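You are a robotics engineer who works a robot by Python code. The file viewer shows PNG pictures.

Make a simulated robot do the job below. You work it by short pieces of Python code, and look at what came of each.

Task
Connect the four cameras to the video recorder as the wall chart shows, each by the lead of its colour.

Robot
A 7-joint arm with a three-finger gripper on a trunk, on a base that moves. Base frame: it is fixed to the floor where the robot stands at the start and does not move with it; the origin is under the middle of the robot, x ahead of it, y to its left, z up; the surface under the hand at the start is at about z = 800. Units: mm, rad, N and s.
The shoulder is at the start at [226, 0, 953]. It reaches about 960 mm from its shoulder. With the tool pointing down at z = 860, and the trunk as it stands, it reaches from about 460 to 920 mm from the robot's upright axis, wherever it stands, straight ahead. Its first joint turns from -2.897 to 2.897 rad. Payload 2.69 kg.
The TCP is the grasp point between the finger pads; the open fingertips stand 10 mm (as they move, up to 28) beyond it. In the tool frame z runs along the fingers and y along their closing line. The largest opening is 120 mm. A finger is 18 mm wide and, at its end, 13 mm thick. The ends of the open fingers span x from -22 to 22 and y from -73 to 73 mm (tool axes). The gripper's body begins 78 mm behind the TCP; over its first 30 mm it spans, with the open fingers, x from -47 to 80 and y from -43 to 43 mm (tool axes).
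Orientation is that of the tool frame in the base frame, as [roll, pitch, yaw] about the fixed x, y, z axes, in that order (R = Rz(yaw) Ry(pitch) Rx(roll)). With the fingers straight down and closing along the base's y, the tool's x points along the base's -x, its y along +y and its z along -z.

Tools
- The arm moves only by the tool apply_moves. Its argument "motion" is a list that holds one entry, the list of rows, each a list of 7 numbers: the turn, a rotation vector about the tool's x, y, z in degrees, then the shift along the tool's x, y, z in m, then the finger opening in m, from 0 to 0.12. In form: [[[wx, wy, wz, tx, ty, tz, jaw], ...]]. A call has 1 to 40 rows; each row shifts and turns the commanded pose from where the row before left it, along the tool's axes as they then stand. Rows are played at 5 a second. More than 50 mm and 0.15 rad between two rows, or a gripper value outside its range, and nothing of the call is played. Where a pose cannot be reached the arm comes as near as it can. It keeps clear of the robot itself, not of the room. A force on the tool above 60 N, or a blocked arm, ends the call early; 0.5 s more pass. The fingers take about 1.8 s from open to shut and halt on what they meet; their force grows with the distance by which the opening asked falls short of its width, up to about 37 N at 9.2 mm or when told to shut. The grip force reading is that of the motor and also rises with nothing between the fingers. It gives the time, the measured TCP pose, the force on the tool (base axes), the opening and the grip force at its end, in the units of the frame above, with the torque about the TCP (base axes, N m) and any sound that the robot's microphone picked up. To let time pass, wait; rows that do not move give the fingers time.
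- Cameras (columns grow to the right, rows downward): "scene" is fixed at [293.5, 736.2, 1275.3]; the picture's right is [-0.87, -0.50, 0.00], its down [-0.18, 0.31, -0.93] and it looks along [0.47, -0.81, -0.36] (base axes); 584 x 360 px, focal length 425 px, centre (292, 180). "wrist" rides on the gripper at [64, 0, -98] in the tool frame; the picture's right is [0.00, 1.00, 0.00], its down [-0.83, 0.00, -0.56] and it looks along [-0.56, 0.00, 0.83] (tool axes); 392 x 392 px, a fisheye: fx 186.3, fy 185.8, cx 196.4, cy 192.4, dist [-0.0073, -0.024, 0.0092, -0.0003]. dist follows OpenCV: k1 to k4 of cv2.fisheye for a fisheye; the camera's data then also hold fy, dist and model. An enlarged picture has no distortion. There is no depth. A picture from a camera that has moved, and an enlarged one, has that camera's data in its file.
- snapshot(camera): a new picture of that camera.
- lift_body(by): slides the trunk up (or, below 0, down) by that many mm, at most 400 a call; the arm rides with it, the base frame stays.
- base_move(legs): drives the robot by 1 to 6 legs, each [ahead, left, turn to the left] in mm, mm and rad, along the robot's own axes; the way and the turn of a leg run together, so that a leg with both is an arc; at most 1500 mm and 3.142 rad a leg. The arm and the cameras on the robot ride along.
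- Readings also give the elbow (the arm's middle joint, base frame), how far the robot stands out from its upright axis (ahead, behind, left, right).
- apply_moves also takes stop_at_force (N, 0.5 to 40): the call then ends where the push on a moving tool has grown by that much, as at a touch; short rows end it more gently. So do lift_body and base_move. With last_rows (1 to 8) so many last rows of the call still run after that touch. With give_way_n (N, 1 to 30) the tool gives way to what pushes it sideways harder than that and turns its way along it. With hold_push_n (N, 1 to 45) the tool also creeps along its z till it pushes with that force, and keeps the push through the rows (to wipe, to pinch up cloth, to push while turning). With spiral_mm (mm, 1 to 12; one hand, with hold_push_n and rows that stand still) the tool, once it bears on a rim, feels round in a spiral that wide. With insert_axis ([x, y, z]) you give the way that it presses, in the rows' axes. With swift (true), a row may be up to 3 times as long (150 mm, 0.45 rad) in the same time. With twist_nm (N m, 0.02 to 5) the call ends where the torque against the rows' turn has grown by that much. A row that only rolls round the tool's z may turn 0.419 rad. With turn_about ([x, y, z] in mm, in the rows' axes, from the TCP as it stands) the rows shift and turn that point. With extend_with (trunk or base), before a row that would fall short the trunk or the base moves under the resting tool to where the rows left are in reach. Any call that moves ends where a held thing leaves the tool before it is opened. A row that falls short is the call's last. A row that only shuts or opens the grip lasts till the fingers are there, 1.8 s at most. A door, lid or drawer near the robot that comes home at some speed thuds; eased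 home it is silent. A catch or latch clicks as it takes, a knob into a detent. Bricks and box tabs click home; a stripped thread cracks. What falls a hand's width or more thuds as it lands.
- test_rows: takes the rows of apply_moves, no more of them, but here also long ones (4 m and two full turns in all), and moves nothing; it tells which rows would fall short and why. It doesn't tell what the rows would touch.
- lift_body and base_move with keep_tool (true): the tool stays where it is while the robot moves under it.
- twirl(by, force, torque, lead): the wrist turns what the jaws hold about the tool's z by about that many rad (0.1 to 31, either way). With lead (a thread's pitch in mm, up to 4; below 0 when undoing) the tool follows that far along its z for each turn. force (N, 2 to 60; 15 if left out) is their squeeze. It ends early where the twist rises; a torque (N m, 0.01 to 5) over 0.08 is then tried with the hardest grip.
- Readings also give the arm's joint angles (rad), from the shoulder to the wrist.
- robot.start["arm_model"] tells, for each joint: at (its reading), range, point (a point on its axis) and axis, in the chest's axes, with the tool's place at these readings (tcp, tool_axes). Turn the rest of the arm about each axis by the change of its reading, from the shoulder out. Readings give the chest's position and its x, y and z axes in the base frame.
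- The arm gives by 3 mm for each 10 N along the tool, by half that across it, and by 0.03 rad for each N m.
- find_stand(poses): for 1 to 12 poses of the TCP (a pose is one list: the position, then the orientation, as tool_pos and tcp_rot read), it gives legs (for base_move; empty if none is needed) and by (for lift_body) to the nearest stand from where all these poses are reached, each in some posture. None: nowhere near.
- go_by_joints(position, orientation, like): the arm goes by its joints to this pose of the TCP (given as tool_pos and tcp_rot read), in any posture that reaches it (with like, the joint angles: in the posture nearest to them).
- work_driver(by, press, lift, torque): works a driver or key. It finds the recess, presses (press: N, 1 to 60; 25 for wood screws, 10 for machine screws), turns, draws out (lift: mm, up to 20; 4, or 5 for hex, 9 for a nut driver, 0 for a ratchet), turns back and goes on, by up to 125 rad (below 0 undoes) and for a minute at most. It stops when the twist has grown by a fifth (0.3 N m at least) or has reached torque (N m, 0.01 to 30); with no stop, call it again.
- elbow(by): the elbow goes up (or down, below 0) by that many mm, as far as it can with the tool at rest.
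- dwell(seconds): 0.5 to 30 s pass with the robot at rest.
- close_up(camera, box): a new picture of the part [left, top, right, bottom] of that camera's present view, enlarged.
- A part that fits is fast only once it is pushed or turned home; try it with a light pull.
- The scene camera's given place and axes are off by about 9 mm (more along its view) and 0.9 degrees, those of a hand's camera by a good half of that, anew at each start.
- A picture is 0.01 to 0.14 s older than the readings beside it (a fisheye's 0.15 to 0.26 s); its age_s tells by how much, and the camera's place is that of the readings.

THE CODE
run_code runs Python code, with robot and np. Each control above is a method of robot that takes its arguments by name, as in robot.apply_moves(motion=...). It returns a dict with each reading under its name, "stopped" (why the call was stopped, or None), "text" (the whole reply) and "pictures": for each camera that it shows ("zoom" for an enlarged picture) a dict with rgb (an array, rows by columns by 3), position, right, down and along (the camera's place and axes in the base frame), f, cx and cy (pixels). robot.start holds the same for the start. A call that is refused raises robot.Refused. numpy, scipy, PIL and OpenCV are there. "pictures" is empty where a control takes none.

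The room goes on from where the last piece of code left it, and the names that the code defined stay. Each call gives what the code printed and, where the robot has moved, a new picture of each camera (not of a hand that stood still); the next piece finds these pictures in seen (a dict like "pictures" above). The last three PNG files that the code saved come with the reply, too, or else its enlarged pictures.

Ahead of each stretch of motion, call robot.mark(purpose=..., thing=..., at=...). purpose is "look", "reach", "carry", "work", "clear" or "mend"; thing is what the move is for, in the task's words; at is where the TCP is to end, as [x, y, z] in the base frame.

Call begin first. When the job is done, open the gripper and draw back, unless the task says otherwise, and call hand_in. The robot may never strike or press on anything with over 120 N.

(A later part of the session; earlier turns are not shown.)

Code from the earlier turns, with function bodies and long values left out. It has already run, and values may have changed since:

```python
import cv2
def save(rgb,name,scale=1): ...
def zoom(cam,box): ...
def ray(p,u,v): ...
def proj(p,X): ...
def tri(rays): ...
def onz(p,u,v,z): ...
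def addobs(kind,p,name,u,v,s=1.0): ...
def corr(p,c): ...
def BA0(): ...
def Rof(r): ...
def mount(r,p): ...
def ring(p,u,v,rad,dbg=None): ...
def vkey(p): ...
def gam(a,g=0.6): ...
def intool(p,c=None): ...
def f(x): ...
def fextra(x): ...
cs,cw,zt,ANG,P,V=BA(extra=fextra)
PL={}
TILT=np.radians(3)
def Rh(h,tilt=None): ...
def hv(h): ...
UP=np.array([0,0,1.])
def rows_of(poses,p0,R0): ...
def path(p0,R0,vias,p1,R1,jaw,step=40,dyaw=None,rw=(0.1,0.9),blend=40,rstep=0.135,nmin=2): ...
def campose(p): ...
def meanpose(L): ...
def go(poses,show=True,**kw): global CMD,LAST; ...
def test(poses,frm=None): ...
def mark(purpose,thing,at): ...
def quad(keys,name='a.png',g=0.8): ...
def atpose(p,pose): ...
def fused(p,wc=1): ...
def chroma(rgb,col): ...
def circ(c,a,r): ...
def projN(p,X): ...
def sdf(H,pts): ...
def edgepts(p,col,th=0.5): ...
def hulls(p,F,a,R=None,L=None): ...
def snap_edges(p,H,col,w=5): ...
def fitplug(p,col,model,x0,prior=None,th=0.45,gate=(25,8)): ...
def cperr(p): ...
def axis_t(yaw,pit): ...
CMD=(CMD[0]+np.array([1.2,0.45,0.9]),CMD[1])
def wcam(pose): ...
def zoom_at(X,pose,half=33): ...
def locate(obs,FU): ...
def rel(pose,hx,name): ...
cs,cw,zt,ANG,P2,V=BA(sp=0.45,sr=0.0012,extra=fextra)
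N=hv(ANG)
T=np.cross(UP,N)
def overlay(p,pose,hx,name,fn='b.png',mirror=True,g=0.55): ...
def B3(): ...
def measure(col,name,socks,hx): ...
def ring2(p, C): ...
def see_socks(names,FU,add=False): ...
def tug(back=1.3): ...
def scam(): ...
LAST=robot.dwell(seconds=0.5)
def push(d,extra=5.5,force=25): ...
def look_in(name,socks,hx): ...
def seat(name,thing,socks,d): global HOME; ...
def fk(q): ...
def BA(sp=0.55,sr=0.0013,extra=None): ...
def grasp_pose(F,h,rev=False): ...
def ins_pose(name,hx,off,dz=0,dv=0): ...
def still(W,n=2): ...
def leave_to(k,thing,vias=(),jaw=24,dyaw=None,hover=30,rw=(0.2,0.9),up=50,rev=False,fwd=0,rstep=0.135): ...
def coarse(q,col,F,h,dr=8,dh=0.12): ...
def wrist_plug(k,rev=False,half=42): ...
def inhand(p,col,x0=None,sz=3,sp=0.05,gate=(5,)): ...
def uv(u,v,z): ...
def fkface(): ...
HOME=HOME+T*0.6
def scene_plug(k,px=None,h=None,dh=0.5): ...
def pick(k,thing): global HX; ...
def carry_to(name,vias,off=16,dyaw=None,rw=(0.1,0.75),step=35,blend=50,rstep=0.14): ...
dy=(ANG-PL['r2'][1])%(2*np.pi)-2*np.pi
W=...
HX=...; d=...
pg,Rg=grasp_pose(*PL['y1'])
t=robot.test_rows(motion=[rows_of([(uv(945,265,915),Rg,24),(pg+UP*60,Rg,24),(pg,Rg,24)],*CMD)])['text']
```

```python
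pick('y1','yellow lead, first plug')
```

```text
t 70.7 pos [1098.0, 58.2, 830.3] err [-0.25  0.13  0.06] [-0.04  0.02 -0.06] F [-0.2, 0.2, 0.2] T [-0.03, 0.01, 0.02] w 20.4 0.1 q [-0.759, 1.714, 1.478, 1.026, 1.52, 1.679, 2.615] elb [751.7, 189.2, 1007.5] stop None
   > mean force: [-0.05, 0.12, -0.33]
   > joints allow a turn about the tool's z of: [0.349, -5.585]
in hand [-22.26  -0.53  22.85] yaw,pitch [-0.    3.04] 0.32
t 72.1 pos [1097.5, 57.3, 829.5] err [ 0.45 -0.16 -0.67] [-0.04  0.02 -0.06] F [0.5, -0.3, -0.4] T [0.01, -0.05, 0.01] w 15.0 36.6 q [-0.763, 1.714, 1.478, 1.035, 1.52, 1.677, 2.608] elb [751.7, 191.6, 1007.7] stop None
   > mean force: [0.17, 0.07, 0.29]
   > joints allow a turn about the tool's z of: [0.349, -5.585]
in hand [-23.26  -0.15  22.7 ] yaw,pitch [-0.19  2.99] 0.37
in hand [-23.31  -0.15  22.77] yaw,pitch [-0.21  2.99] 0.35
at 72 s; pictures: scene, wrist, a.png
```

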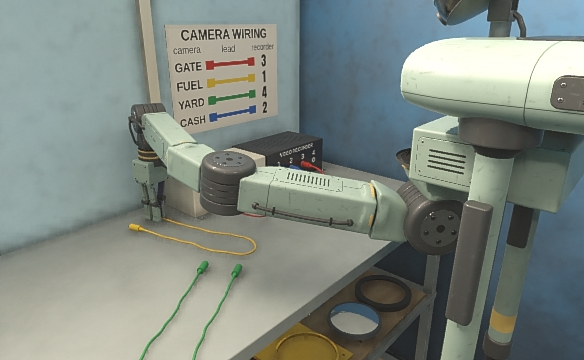

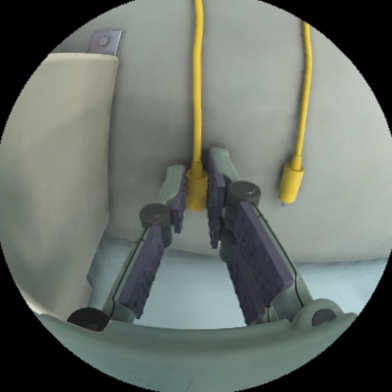

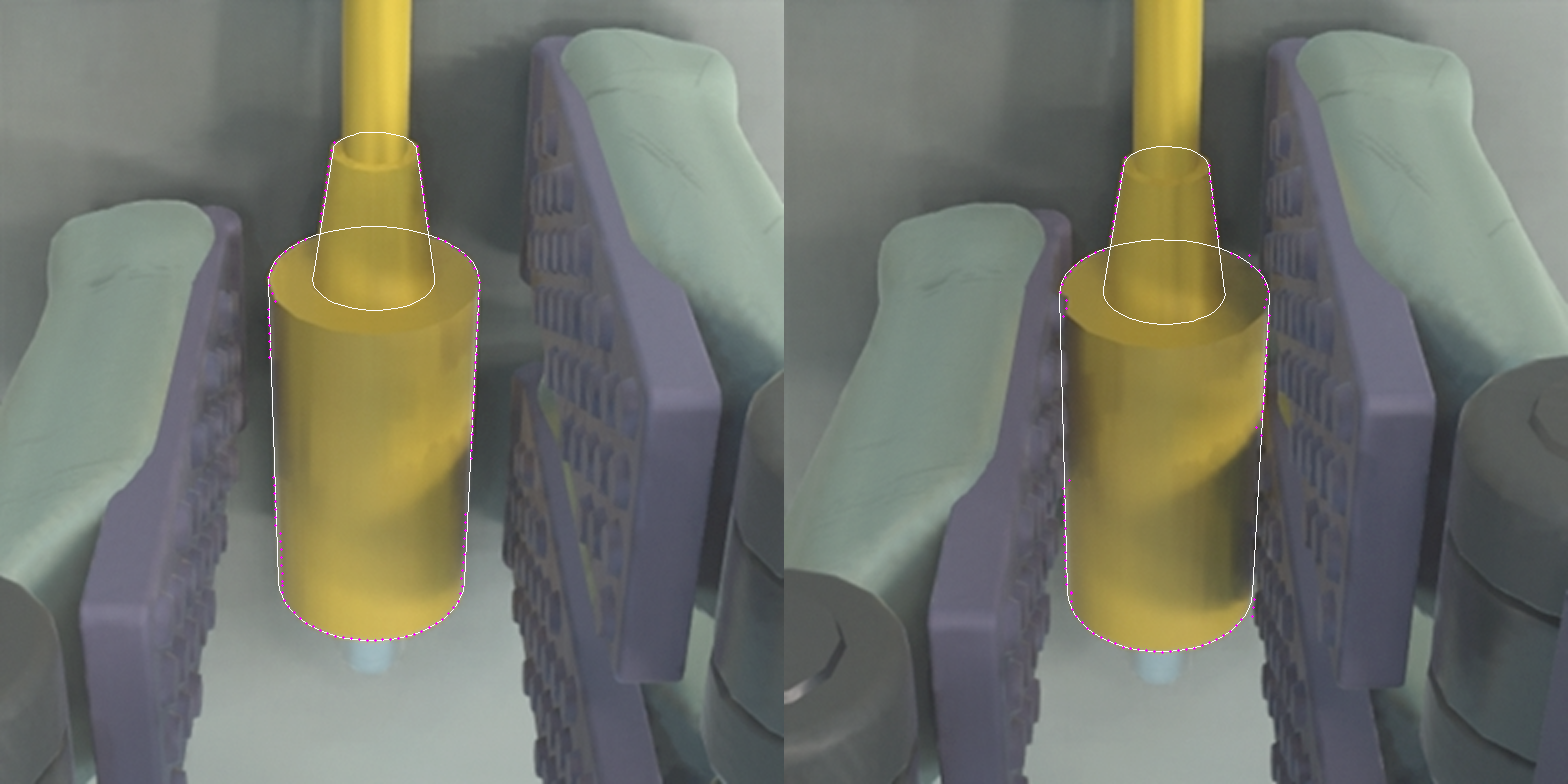

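```python
W=carry_to('1',[CMD[0]+UP*50-N*25,uv(890,262,900),uv(880,-100,895)],rw=(0.15,0.6),step=38,blend=70);print(len(W))
mark('carry','yellow lead to recorder socket 1',ins_pose('1',HX,0)[0])
go(W)
VP,HX,d=measure('y','1',['1','4','YARD','FUEL'],HX)
quad([zoom_at(P['3']-N*10,CMD,28)['rgb'],zoom_at(P['CASH']-N*10,CMD,28)['rgb']],'b.png')
```

```text
24
t 77.0 pos [916.2, -294.2, 868.5] err [0.34 1.24 0.74] [ 0.1   0.05 -0.01] F [-1.0, -0.3, 0.1] T [-0.01, 0.01, -0.02] w 15.0 36.4 q [-0.347, 1.862, 1.506, 1.45, 1.335, 1.646, 2.023] elb [779.5, 42.5, 1057.7] stop None
   > mean force: [0.14, -0.35, 0.13]
   > joints allow a turn about the tool's z of: [0.873, -5.061]
1 [9.46 6.1 ] 1.005 0.004 | 4 [0.46 2.29] 1.008 0.009 | YARD [7.49 2.86] 1.004 0.005 | FUEL [5.52 2.08] 0.999 0.012 | 
pose corr [-0.19 -1.15 -1.08] [-0.    0.01  0.01] cost 1.51
in hand [-23.44  -0.15  22.77] yaw,pitch [-0.2   2.99] 0.37
vis-cmd [ 0.26 -0.75 -0.2 ]
face rel [-15.66   0.41   0.75] tip rel [-7.66  0.4   0.73] axis deg [-0.07 -0.13]
at 77 s; pictures: scene, wrist, a.png, b.png
```

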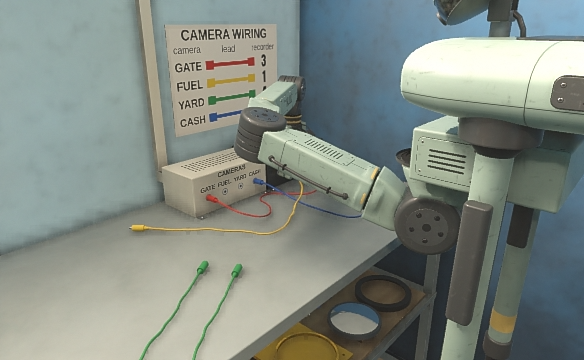

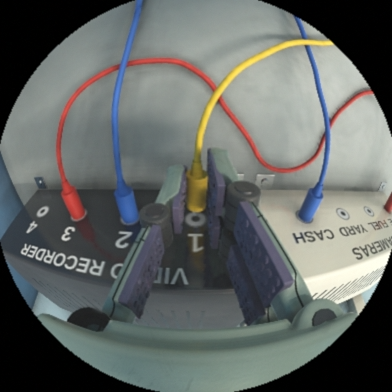

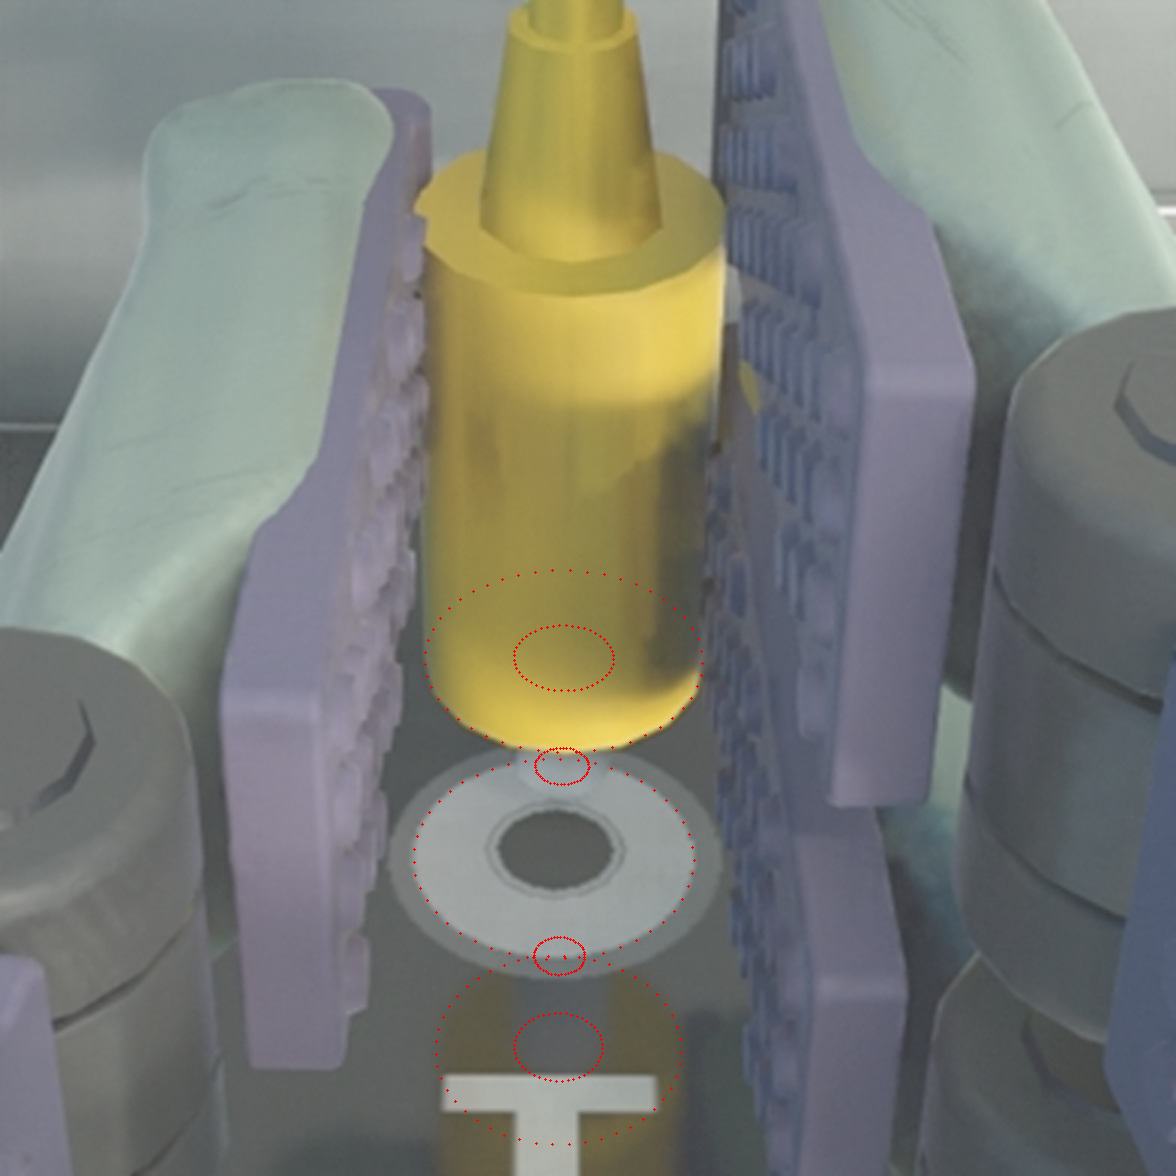

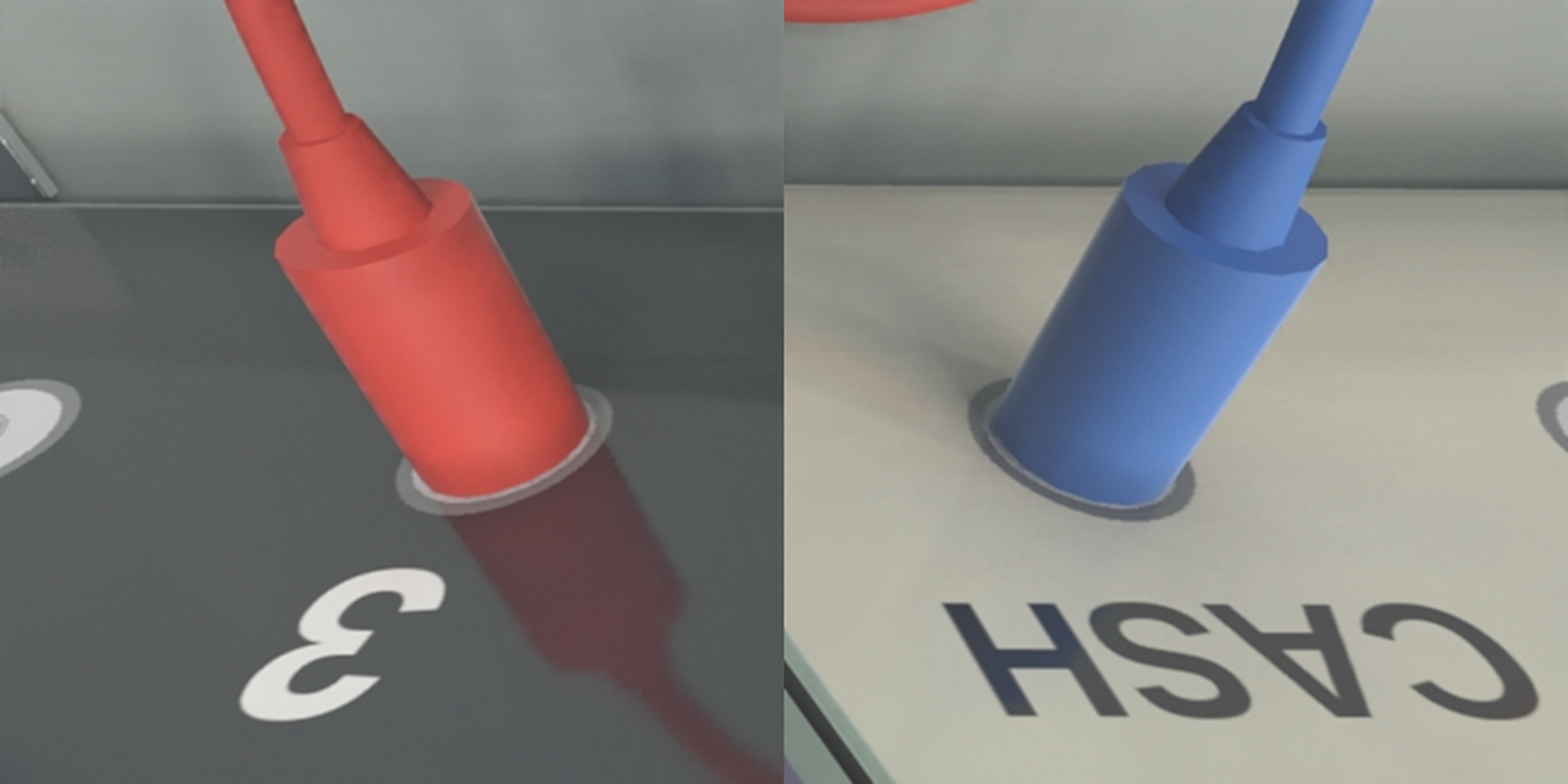

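```python
d[1]-=0.4;d[2]-=0.1
e=seat('1','yellow lead into recorder socket 1',['4','YARD','FUEL'],d)
save(scene_plug('y2',(137,228),h=np.radians(35),dh=0.6),'b.png')
```

```text
t 79.0 pos [930.7, -299.6, 867.8] err [-5.93 -0.09  0.69] [ 0.38  0.87 -0.07] F [-14.6, 5.6, 0.2] T [0.08, 0.26, 0.06] w 15.0 36.9 q [-0.311, 1.854, 1.522, 1.361, 1.335, 1.662, 2.079] elb [781.1, 30.8, 1055.1] stop None
   > joints allow a turn about the tool's z of: [0.873, -5.061]
   > heard: snap
4 [-1.96 -1.25] 1.011 0.008 | YARD [ 7.97 -0.63] 1.007 0.008 | FUEL [ 7.99 -0.4 ] 1.007 0.012 | 
pose corr [ 0.88 -0.91 -0.82] [-0.05  0.01 -0.  ] cost 1.33
F table [-15.4    2.69   0.2 ] vis-cmd [-5.09 -1.38  0.23]
face rel [-0.18 -0.26  0.16] tip rel [ 7.81 -0.29  0.02] axis deg [-0.2 -1. ]
t 80.1 pos [930.4, -299.4, 867.3] err [ 0.45 -1.19  0.19] [-0.14  0.04 -0.14] F [1.2, -1.5, -1.3] T [-0.01, 0.0, -0.1] w 15.0 36.6 q [-0.325, 1.855, 1.517, 1.388, 1.344, 1.648, 2.066] elb [779.7, 36.0, 1054.8] stop None
   > mean force: [1.2, -2.86, -0.54]
   > joints allow a turn about the tool's z of: [0.873, -5.061]
pull [ 1.73 -2.58 -0.54]
4 [-4.41 -1.07] 1.012 0.01 | YARD [ 4.58 -0.2 ] 1.002 0.008 | FUEL [ 3.95 -0.06] 0.997 0.009 | 
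pose corr [ 0.83 -0.26 -0.73] [ 0.   -0.    0.05] cost 1.08
F table [ 1.47 -1.24 -1.3 ] vis-cmd [ 1.37 -0.95 -0.22]
face rel [-0.17  0.1   0.1 ] tip rel [7.83 0.08 0.09] axis deg [-0.15 -0.07]
y2 [1098.54  135.16] 30.862064526480495 0.2552209146899429 was [1108.36  132.06  808.5 ] 6.195955513623122
at 80 s; pictures: scene, wrist, a.png, b.png
```

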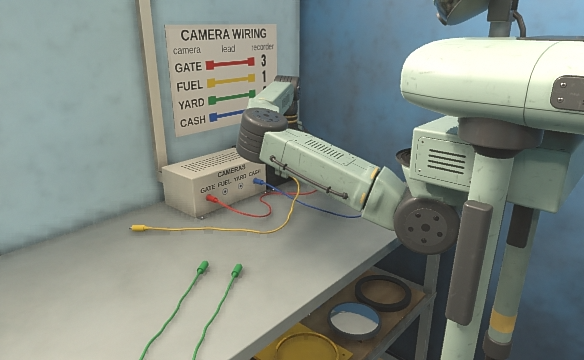

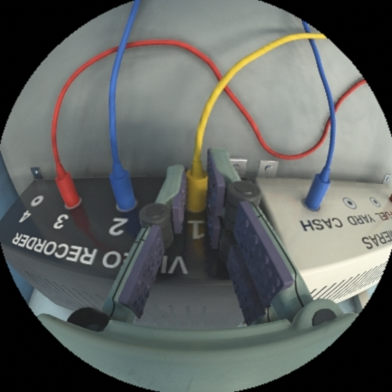

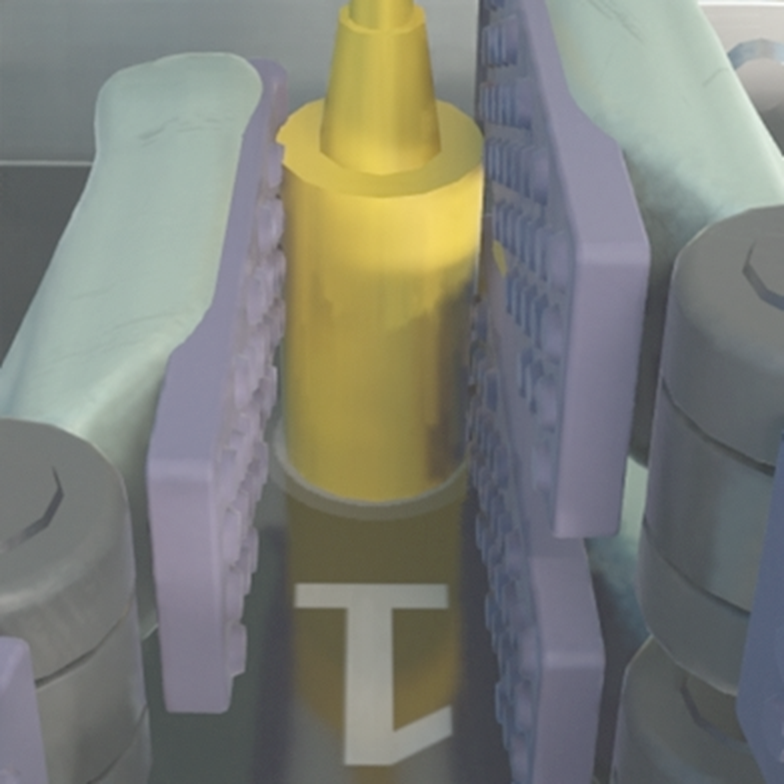

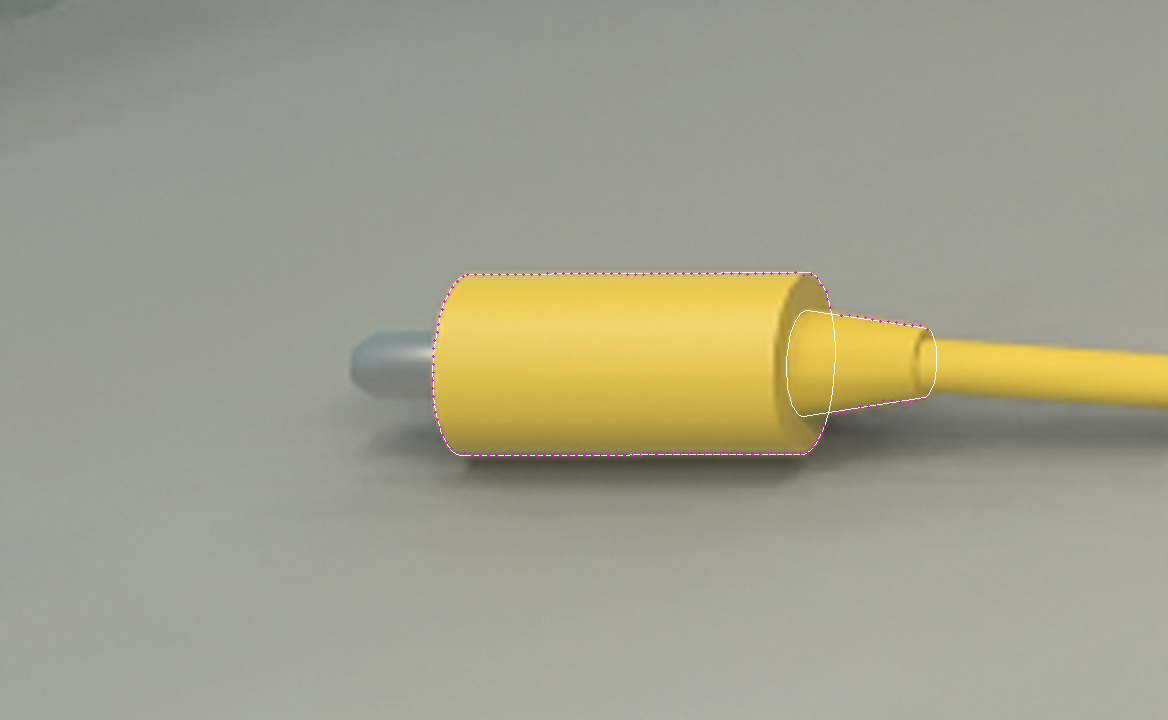

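```python
PL['y2']=(PL['y2'][0]+[0.5,-0.8,0],PL['y2'][1])
leave_to('y2','yellow lead, second plug',vias=[uv(940,245,915)],rw=(0.35,0.9))
FU=wrist_plug('y2')
```

```text
t 85.0 pos [1078.4, 122.6, 859.2] err [ 0.54  0.9  -1.04] [-0.35  0.08 -0.13] F [0.1, 0.0, 0.9] T [-0.07, 0.0, 0.02] w 23.6 0.0 q [-0.883, 1.799, 1.527, 1.07, 1.428, 1.686, 2.217] elb [726.4, 222.7, 1034.2] stop None
   > mean force: [0.21, -0.16, -0.02]
   > joints allow a turn about the tool's z of: [0.698, -5.236]
y2 [1099.03  133.79] 30.53302365769485 0.24 free z 808.7 was [1099.04  134.36  808.5 ] 30.862064526480495 fu-cmd [ 0.1   0.21 -0.28]
at 85 s; pictures: scene, wrist, a.png
```

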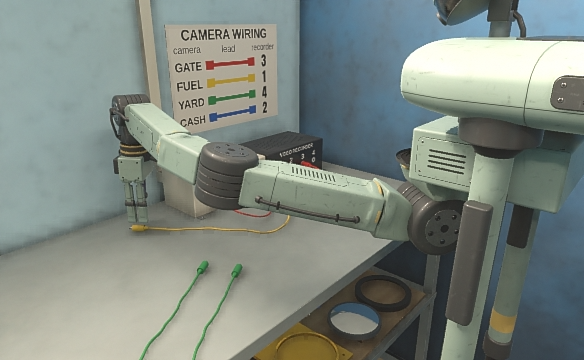

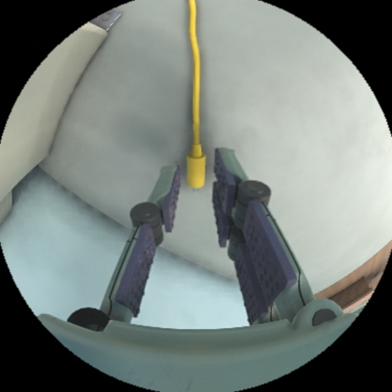

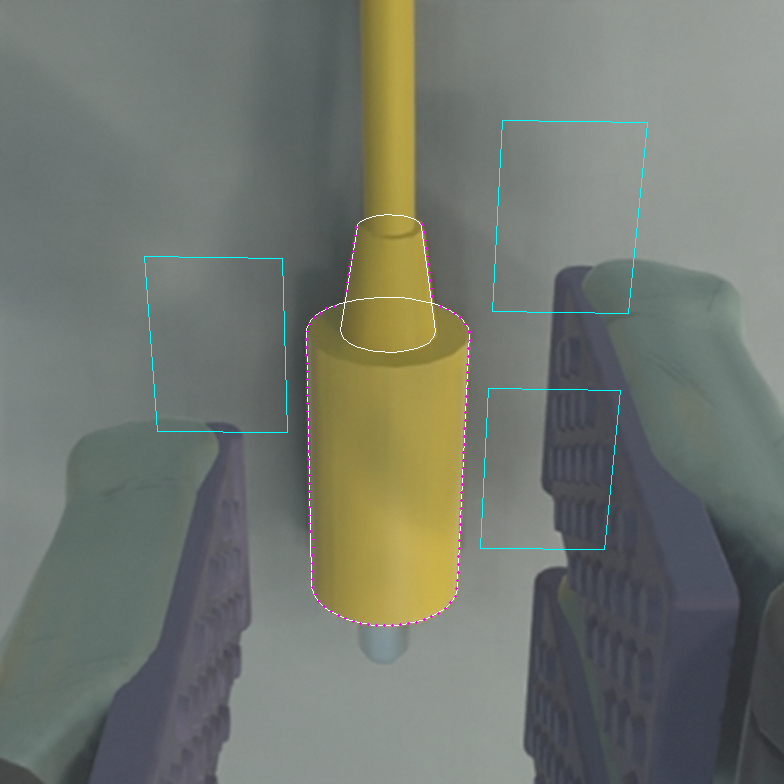

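```python
pick('y2','yellow lead, second plug')
```

```text
t 86.3 pos [1077.9, 122.0, 831.0] err [0.22 0.95 0.76] [-0.35  0.08  0.2 ] F [0.0, -0.5, -0.1] T [0.0, 0.01, -0.03] w 20.7 0.0 q [-0.899, 1.761, 1.548, 1.11, 1.449, 1.644, 2.197] elb [726.1, 228.5, 1024.2] stop None
   > mean force: [-0.42, 0.1, 0.48]
   > joints allow a turn about the tool's z of: [0.698, -5.236]
in hand [-23.88  -0.19  23.23] yaw,pitch [-0.29  3.  ] 0.23
t 87.3 pos [1077.9, 122.0, 831.0] err [0.22 0.95 0.76] [-0.35  0.08  0.2 ] F [-0.2, -0.6, 0.2] T [0.02, -0.03, 0.04] w 14.7 36.8 q [-0.899, 1.761, 1.548, 1.11, 1.449, 1.644, 2.197] elb [726.1, 228.5, 1024.2] stop None
   > mean force: [-0.02, 0.03, 0.07]
   > joints allow a turn about the tool's z of: [0.698, -5.236]
in hand [-23.81  -0.17  22.7 ] yaw,pitch [-0.26  2.97] 0.45
in hand [-23.99  -0.18  22.96] yaw,pitch [-0.32  2.9 ] 0.49
at 87 s; pictures: scene, wrist, a.png
```

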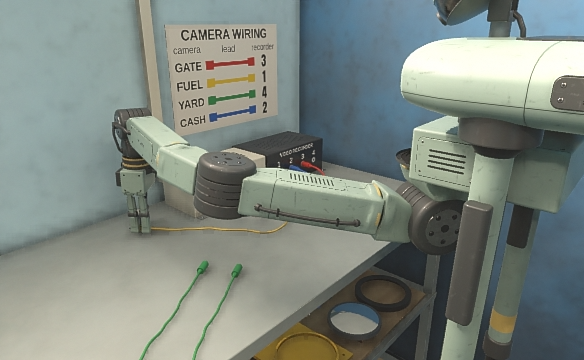

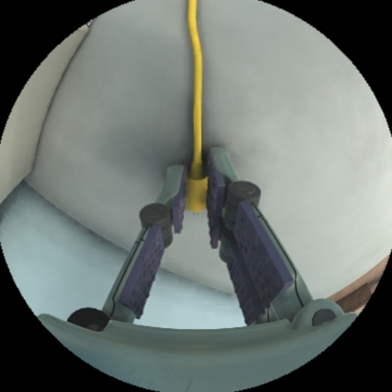

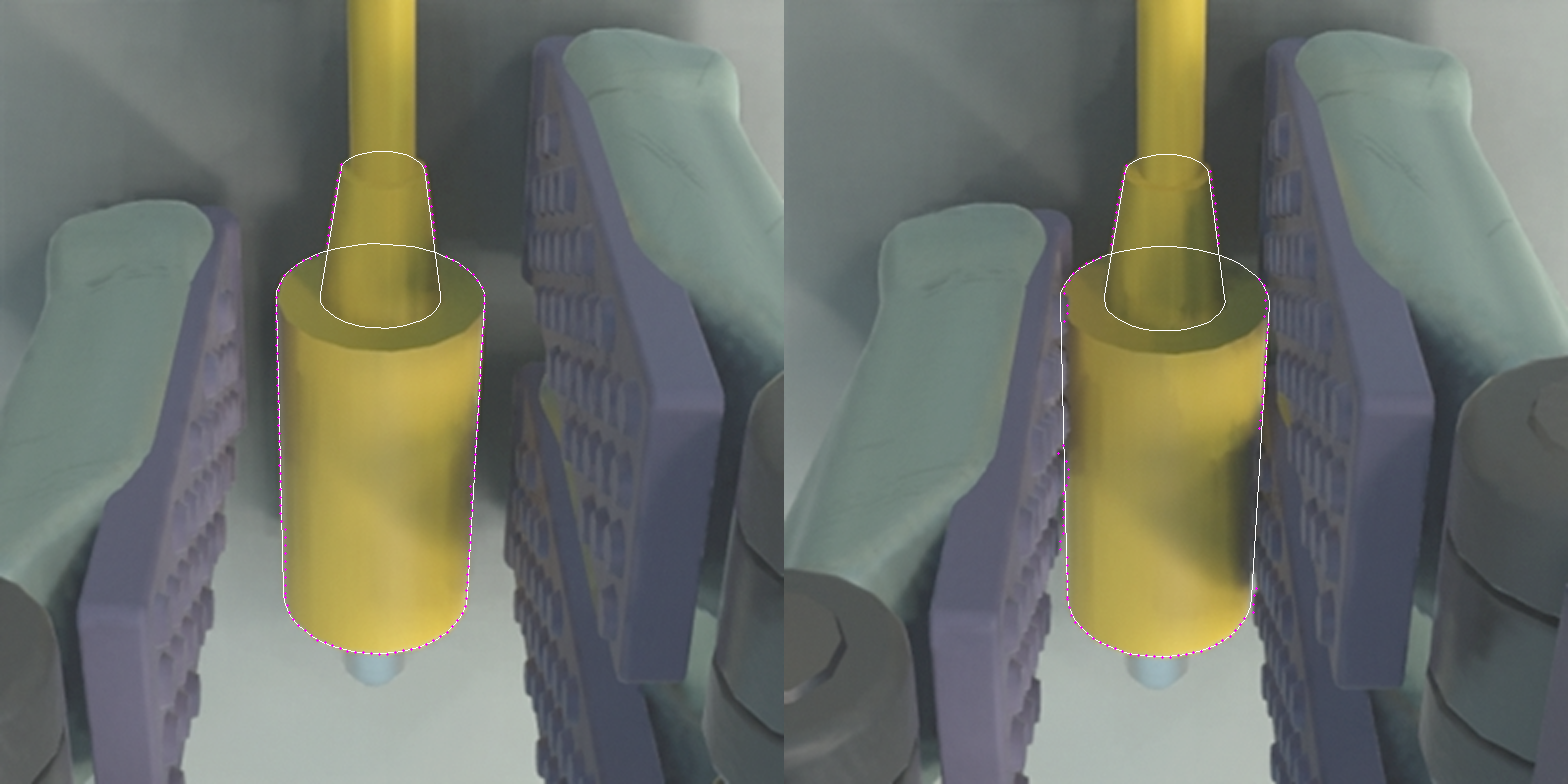

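```python
W=carry_to('FUEL',[CMD[0]+UP*50-hv(PL['y2'][1])*25,uv(895,215,898),uv(885,105,890)],rw=(0.2,0.75),step=36,blend=60);print(len(W))
mark('carry','yellow lead to camera socket FUEL',ins_pose('FUEL',HX,0)[0])
go(W)
VP,HX,d=measure('y','FUEL',['FUEL','YARD','1'][:2],HX)
```

```text
16
t 90.6 pos [956.9, -84.4, 867.6] err [ 0.54  0.41 -0.36] [0.12 0.13 0.39] F [0.4, -0.1, 0.4] T [0.01, -0.03, -0.01] w 14.7 36.8 q [-0.834, 1.82, 1.417, 1.641, 1.346, 1.67, 2.302] elb [733.6, 205.0, 1043.8] stop None
   > mean force: [0.54, 0.34, 0.0]
   > joints allow a turn about the tool's z of: [0.698, -5.411]
FUEL [4.45 5.03] 1.003 0.003 | YARD [3.68 5.11] 1.002 0.005 | 
pose corr [-0.58 -0.44 -0.41] [ 0.02 -0.   -0.03] cost 0.63
in hand [-24.12  -0.2   22.96] yaw,pitch [-0.74  2.86] 0.63
vis-cmd [-0.07 -0.3   0.07]
face rel [-16.01   0.96   1.  ] tip rel [-8.01  0.92  0.99] axis deg [-0.26 -0.12]
at 91 s; pictures: scene, wrist, a.png
```

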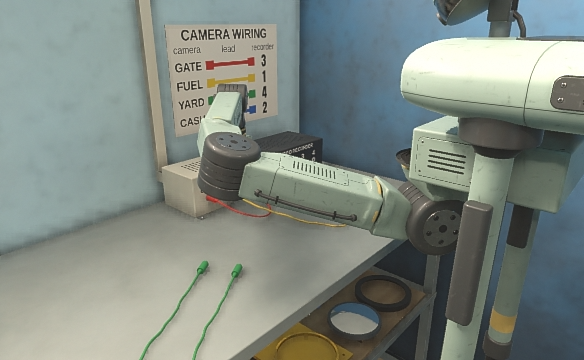

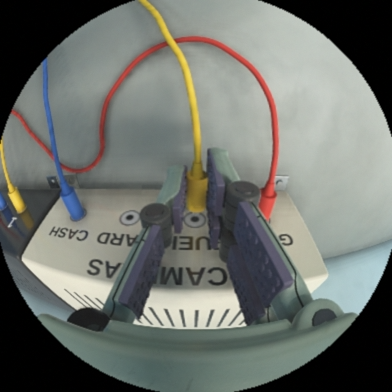

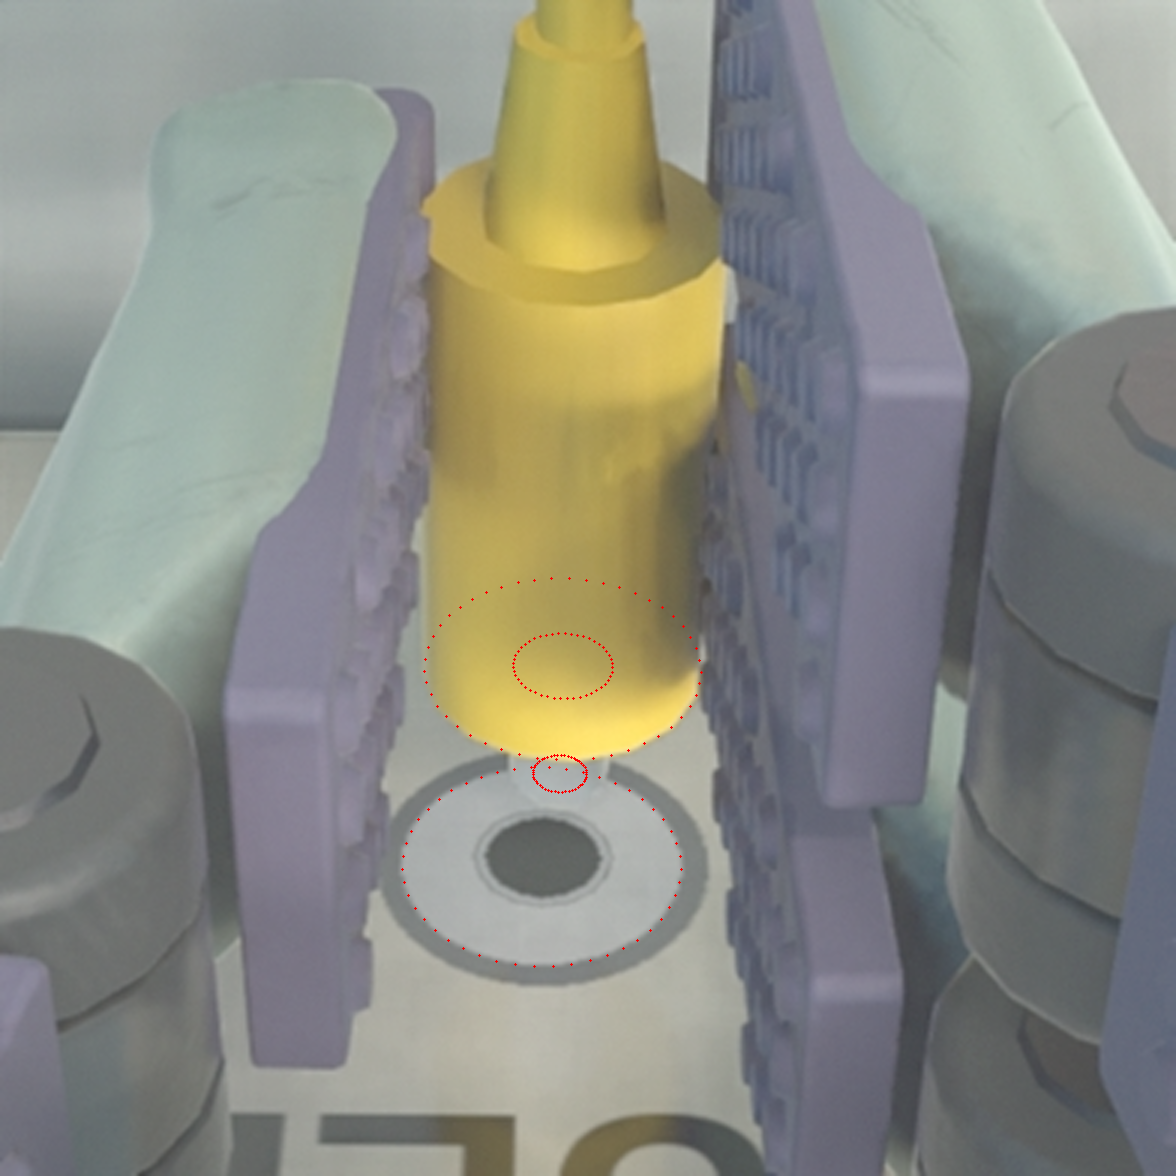

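```python
d[1]-=0.3;d[2]-=0.3
e=seat('FUEL','yellow lead into camera socket FUEL',['YARD'],d)
save(np.vstack([scene_plug('g1',dh=0.1),scene_plug('g2',dh=0.1)]),'b.png',0.6)
```

```text
t 92.6 pos [971.6, -88.5, 867.6] err [-5.74  1.09  0.34] [0.16 0.99 0.04] F [-18.4, 2.9, 0.4] T [0.07, 0.3, 0.04] w 14.7 36.1 q [-0.787, 1.817, 1.435, 1.557, 1.347, 1.684, 2.344] elb [742.3, 191.7, 1046.8] stop None
   > joints allow a turn about the tool's z of: [0.524, -5.411]
   > heard: snap
YARD [-3.7  -2.34] 0.997 0.005 | 
pose corr [0.41 0.36 0.06] [ 0. -0.  0.] cost 0.15
F table [-18.61  -0.68   0.4 ] vis-cmd [-5.21 -0.24  0.18]
face rel [-0.    0.18  0.  ] tip rel [ 8.    0.1  -0.14] axis deg [-0.59 -1.07]
t 93.7 pos [971.2, -88.4, 867.1] err [ 0.53 -0.12 -0.16] [-0.07  0.11 -0.08] F [-1.5, -0.9, -0.8] T [0.0, 0.03, 0.01] w 14.7 37.2 q [-0.799, 1.817, 1.429, 1.58, 1.356, 1.672, 2.334] elb [739.9, 194.7, 1046.5] stop None
   > mean force: [-0.81, -0.36, -0.94]
   > joints allow a turn about the tool's z of: [0.698, -5.411]
pull [-0.73 -0.51 -0.94]
YARD [-5.95 -2.09] 1.001 0.005 | 
pose corr [ 0.5   0.6  -0.03] [ 0.   -0.    0.01] cost 0.31
F table [-1.3  -1.17 -0.8 ] vis-cmd [0.75 0.06 0.22]
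face rel [-0.47  0.46  0.45] tip rel [7.53 0.39 0.44] axis deg [-0.55 -0.12]
g1 [837.86 171.19] -69.39293044822705 0.4935950817817627 was [838.12 170.51 808.5 ] -70.35301795782442
g2 [770.49 145.59] -69.80039618287972 0.2492282785669886 was [771.02 144.78 808.5 ] -70.43038903766667
at 94 s; pictures: scene, wrist, a.png, b.png
```

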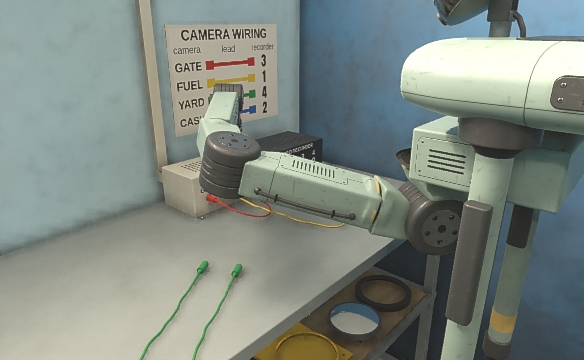

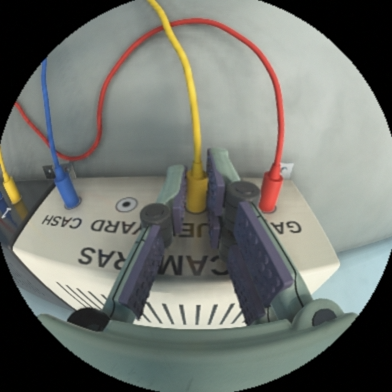

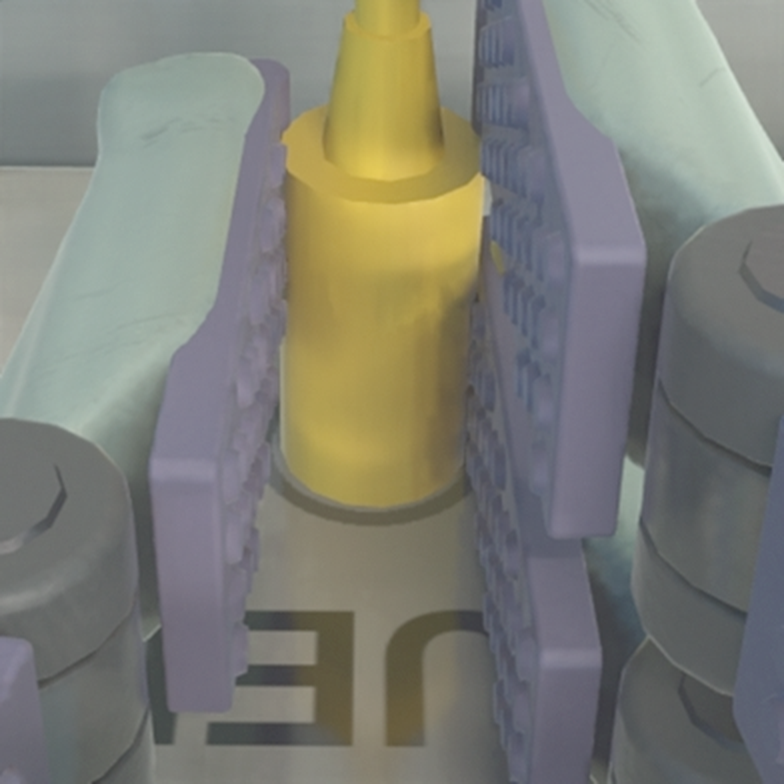

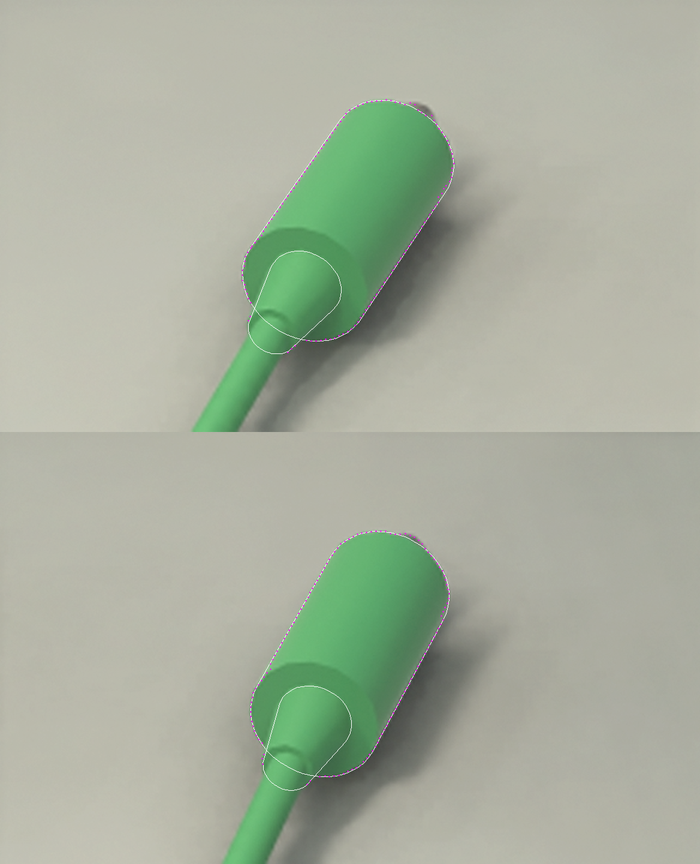

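```python
r=go([(CMD[0]-N*1.6,CMD[1],0)]*3)
e=look_in('FUEL',['YARD'],HX)
for k,name in (('g1','YARD'),('g2','4')):
    pg,Rg=grasp_pose(*PL[k],True);print(B3()@pg)
    W=path(*CMD,[HOME+UP*50-N*25,pg+UP*70],pg,Rg,24,rw=(0.2,0.9))
    pp,Rp=ins_pose(name,np.array([23.6,0,23,np.pi,TILT]),-5)
    W2=path(pg,Rg,[pg+UP*50+N*30,pp-N*120],pp,Rp,0)
    print(len(W),len(W2));test((W+W2)[::2]+W2[-1:])
```

```text
t 94.4 pos [971.4, -89.5, 866.2] err [ 2.3  -1.52 -1.06] [-0.16 -0.34 -0.08] F [4.6, -1.6, -0.6] T [-0.03, -0.06, -0.04] w 14.7 37.2 q [-0.806, 1.817, 1.428, 1.588, 1.36, 1.665, 2.332] elb [739.9, 195.9, 1042.1] stop None
   > mean force: [5.14, -2.44, -0.73]
   > joints allow a turn about the tool's z of: [0.698, -5.411]
YARD [-4.53 -1.78] 1.001 0.005 | 
pose corr [ 0.4   0.46 -0.  ] [ 0. -0.  0.] cost 0.19
F table [ 4.82 -0.69 -0.6 ] vis-cmd [ 2.31 -0.01 -0.04]
face rel [-0.36  0.39  0.38] tip rel [7.64 0.3  0.42] axis deg [-0.6   0.29]
[776.5  349.76 830.24]
26 16
every row is in reach
[715.44 311.8  830.24]
26 26
every row is in reach
at 94 s; pictures: scene, wrist, a.png
```

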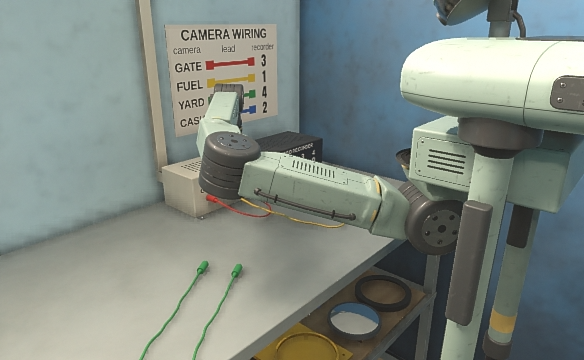

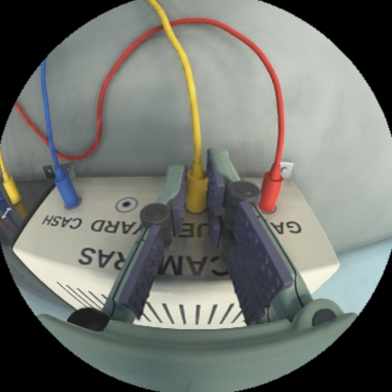

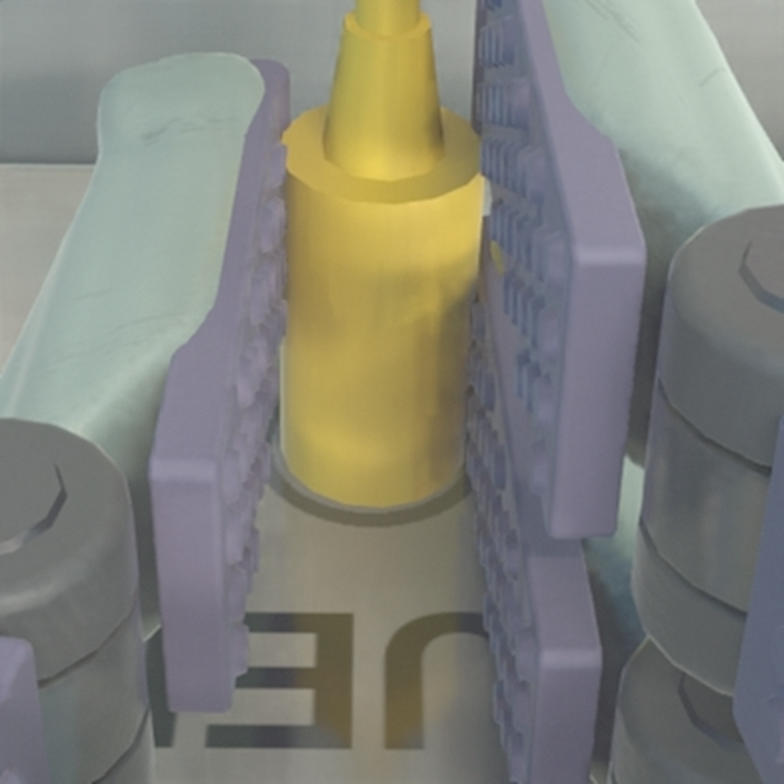

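```python
for k in ('g1','g2'): PL[k]=(PL[k][0]+[0.3,-1.0,0],np.radians(-70.1))
leave_to('g1','green lead, first plug',rev=True,rw=(0.15,0.95),rstep=0.148)
FU=wrist_plug('g1',True)
```

```text
t 100.3 pos [827.9, 194.6, 861.2] err [-1.86  1.21  0.96] [0.04 0.11 0.19] F [-0.7, -0.4, 0.4] T [-0.01, 0.0, -0.02] w 24.3 0.1 q [-1.669, 1.876, 1.382, 1.984, 1.183, 1.576, 0.681] elb [499.9, 358.1, 1070.4] stop None
   > mean force: [-0.08, -0.24, 0.1]
   > joints allow a turn about the tool's z of: [2.443, -0.524]
g1 [837.46 171.28] -69.51349684941745 1.22 free z 805.5 was [838.16 170.19 808.5 ] -70.1 fu-cmd [-1.    0.3   0.44]
at 100 s; pictures: scene, wrist, a.png
```

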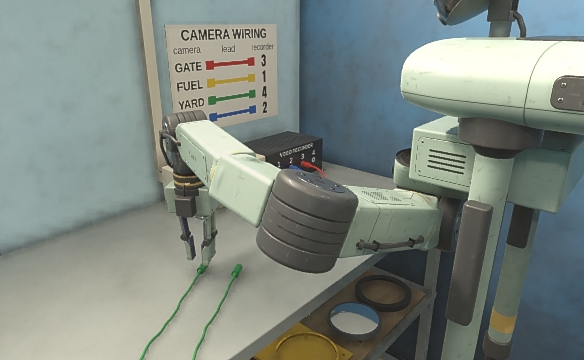

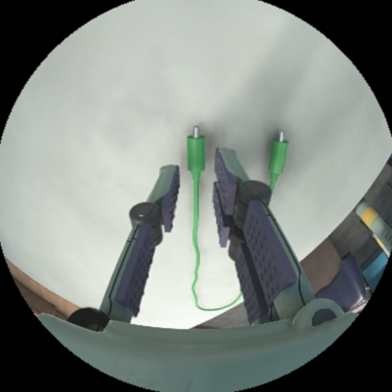

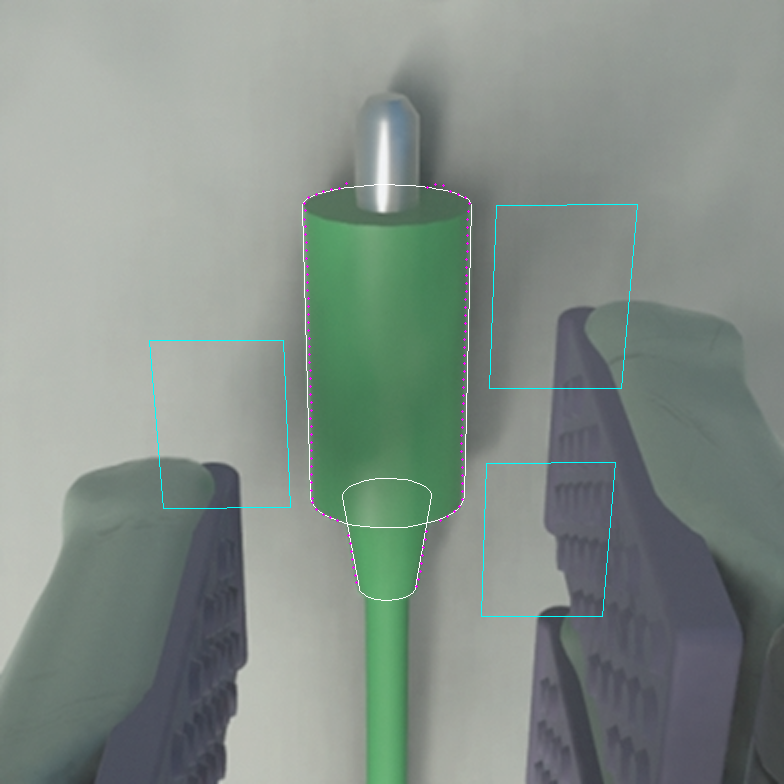

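```python
F,h=PL['g1'];pg,Rg=grasp_pose(F,h,True);pg=pg-(FU[0]-CMD[0])*[1,1,1]
mark('reach','green lead, first plug',pg)
go(still(path(*CMD,[],pg,Rg,20.5,step=12,rw=(0,0.5))))
p=zoom('wrist',[158,128,238,208]);x,im0=inhand(p,'g',[23.5,0,23,np.pi,TILT],sp=0.002,gate=(8,5));save(np.hstack([im0,cv2.resize(p['rgb'],None,fx=2,fy=2,interpolation=cv2.INTER_CUBIC)]),'a.png')
print(B3()@(fk(LAST['joint angles'])[0]-CMD[0]),cperr(p))
save(zoom('scene',[175,245,235,282])['rgb'],'b.png',2)
```

```text
t 101.6 pos [830.3, 193.9, 829.8] err [ 0.47 -0.2   0.01] [ 0.08 -0.    0.13] F [-0.4, 0.5, -0.3] T [-0.02, 0.0, 0.01] w 20.3 0.0 q [-1.667, 1.841, 1.438, 2.012, 1.239, 1.532, 0.661] elb [500.0, 364.9, 1053.4] stop None
   > mean force: [0.06, -0.36, -0.28]
   > joints allow a turn about the tool's z of: [2.269, -0.873]
in hand [23.63  0.89 22.7 ] yaw,pitch [179.86   3.01] 0.51
[-1.22 -0.93 -0.44] (array([-0.38,  0.72,  0.05]), array([-0.02,  0.  ,  0.07]))
at 102 s; pictures: scene, wrist, a.png, b.png
```

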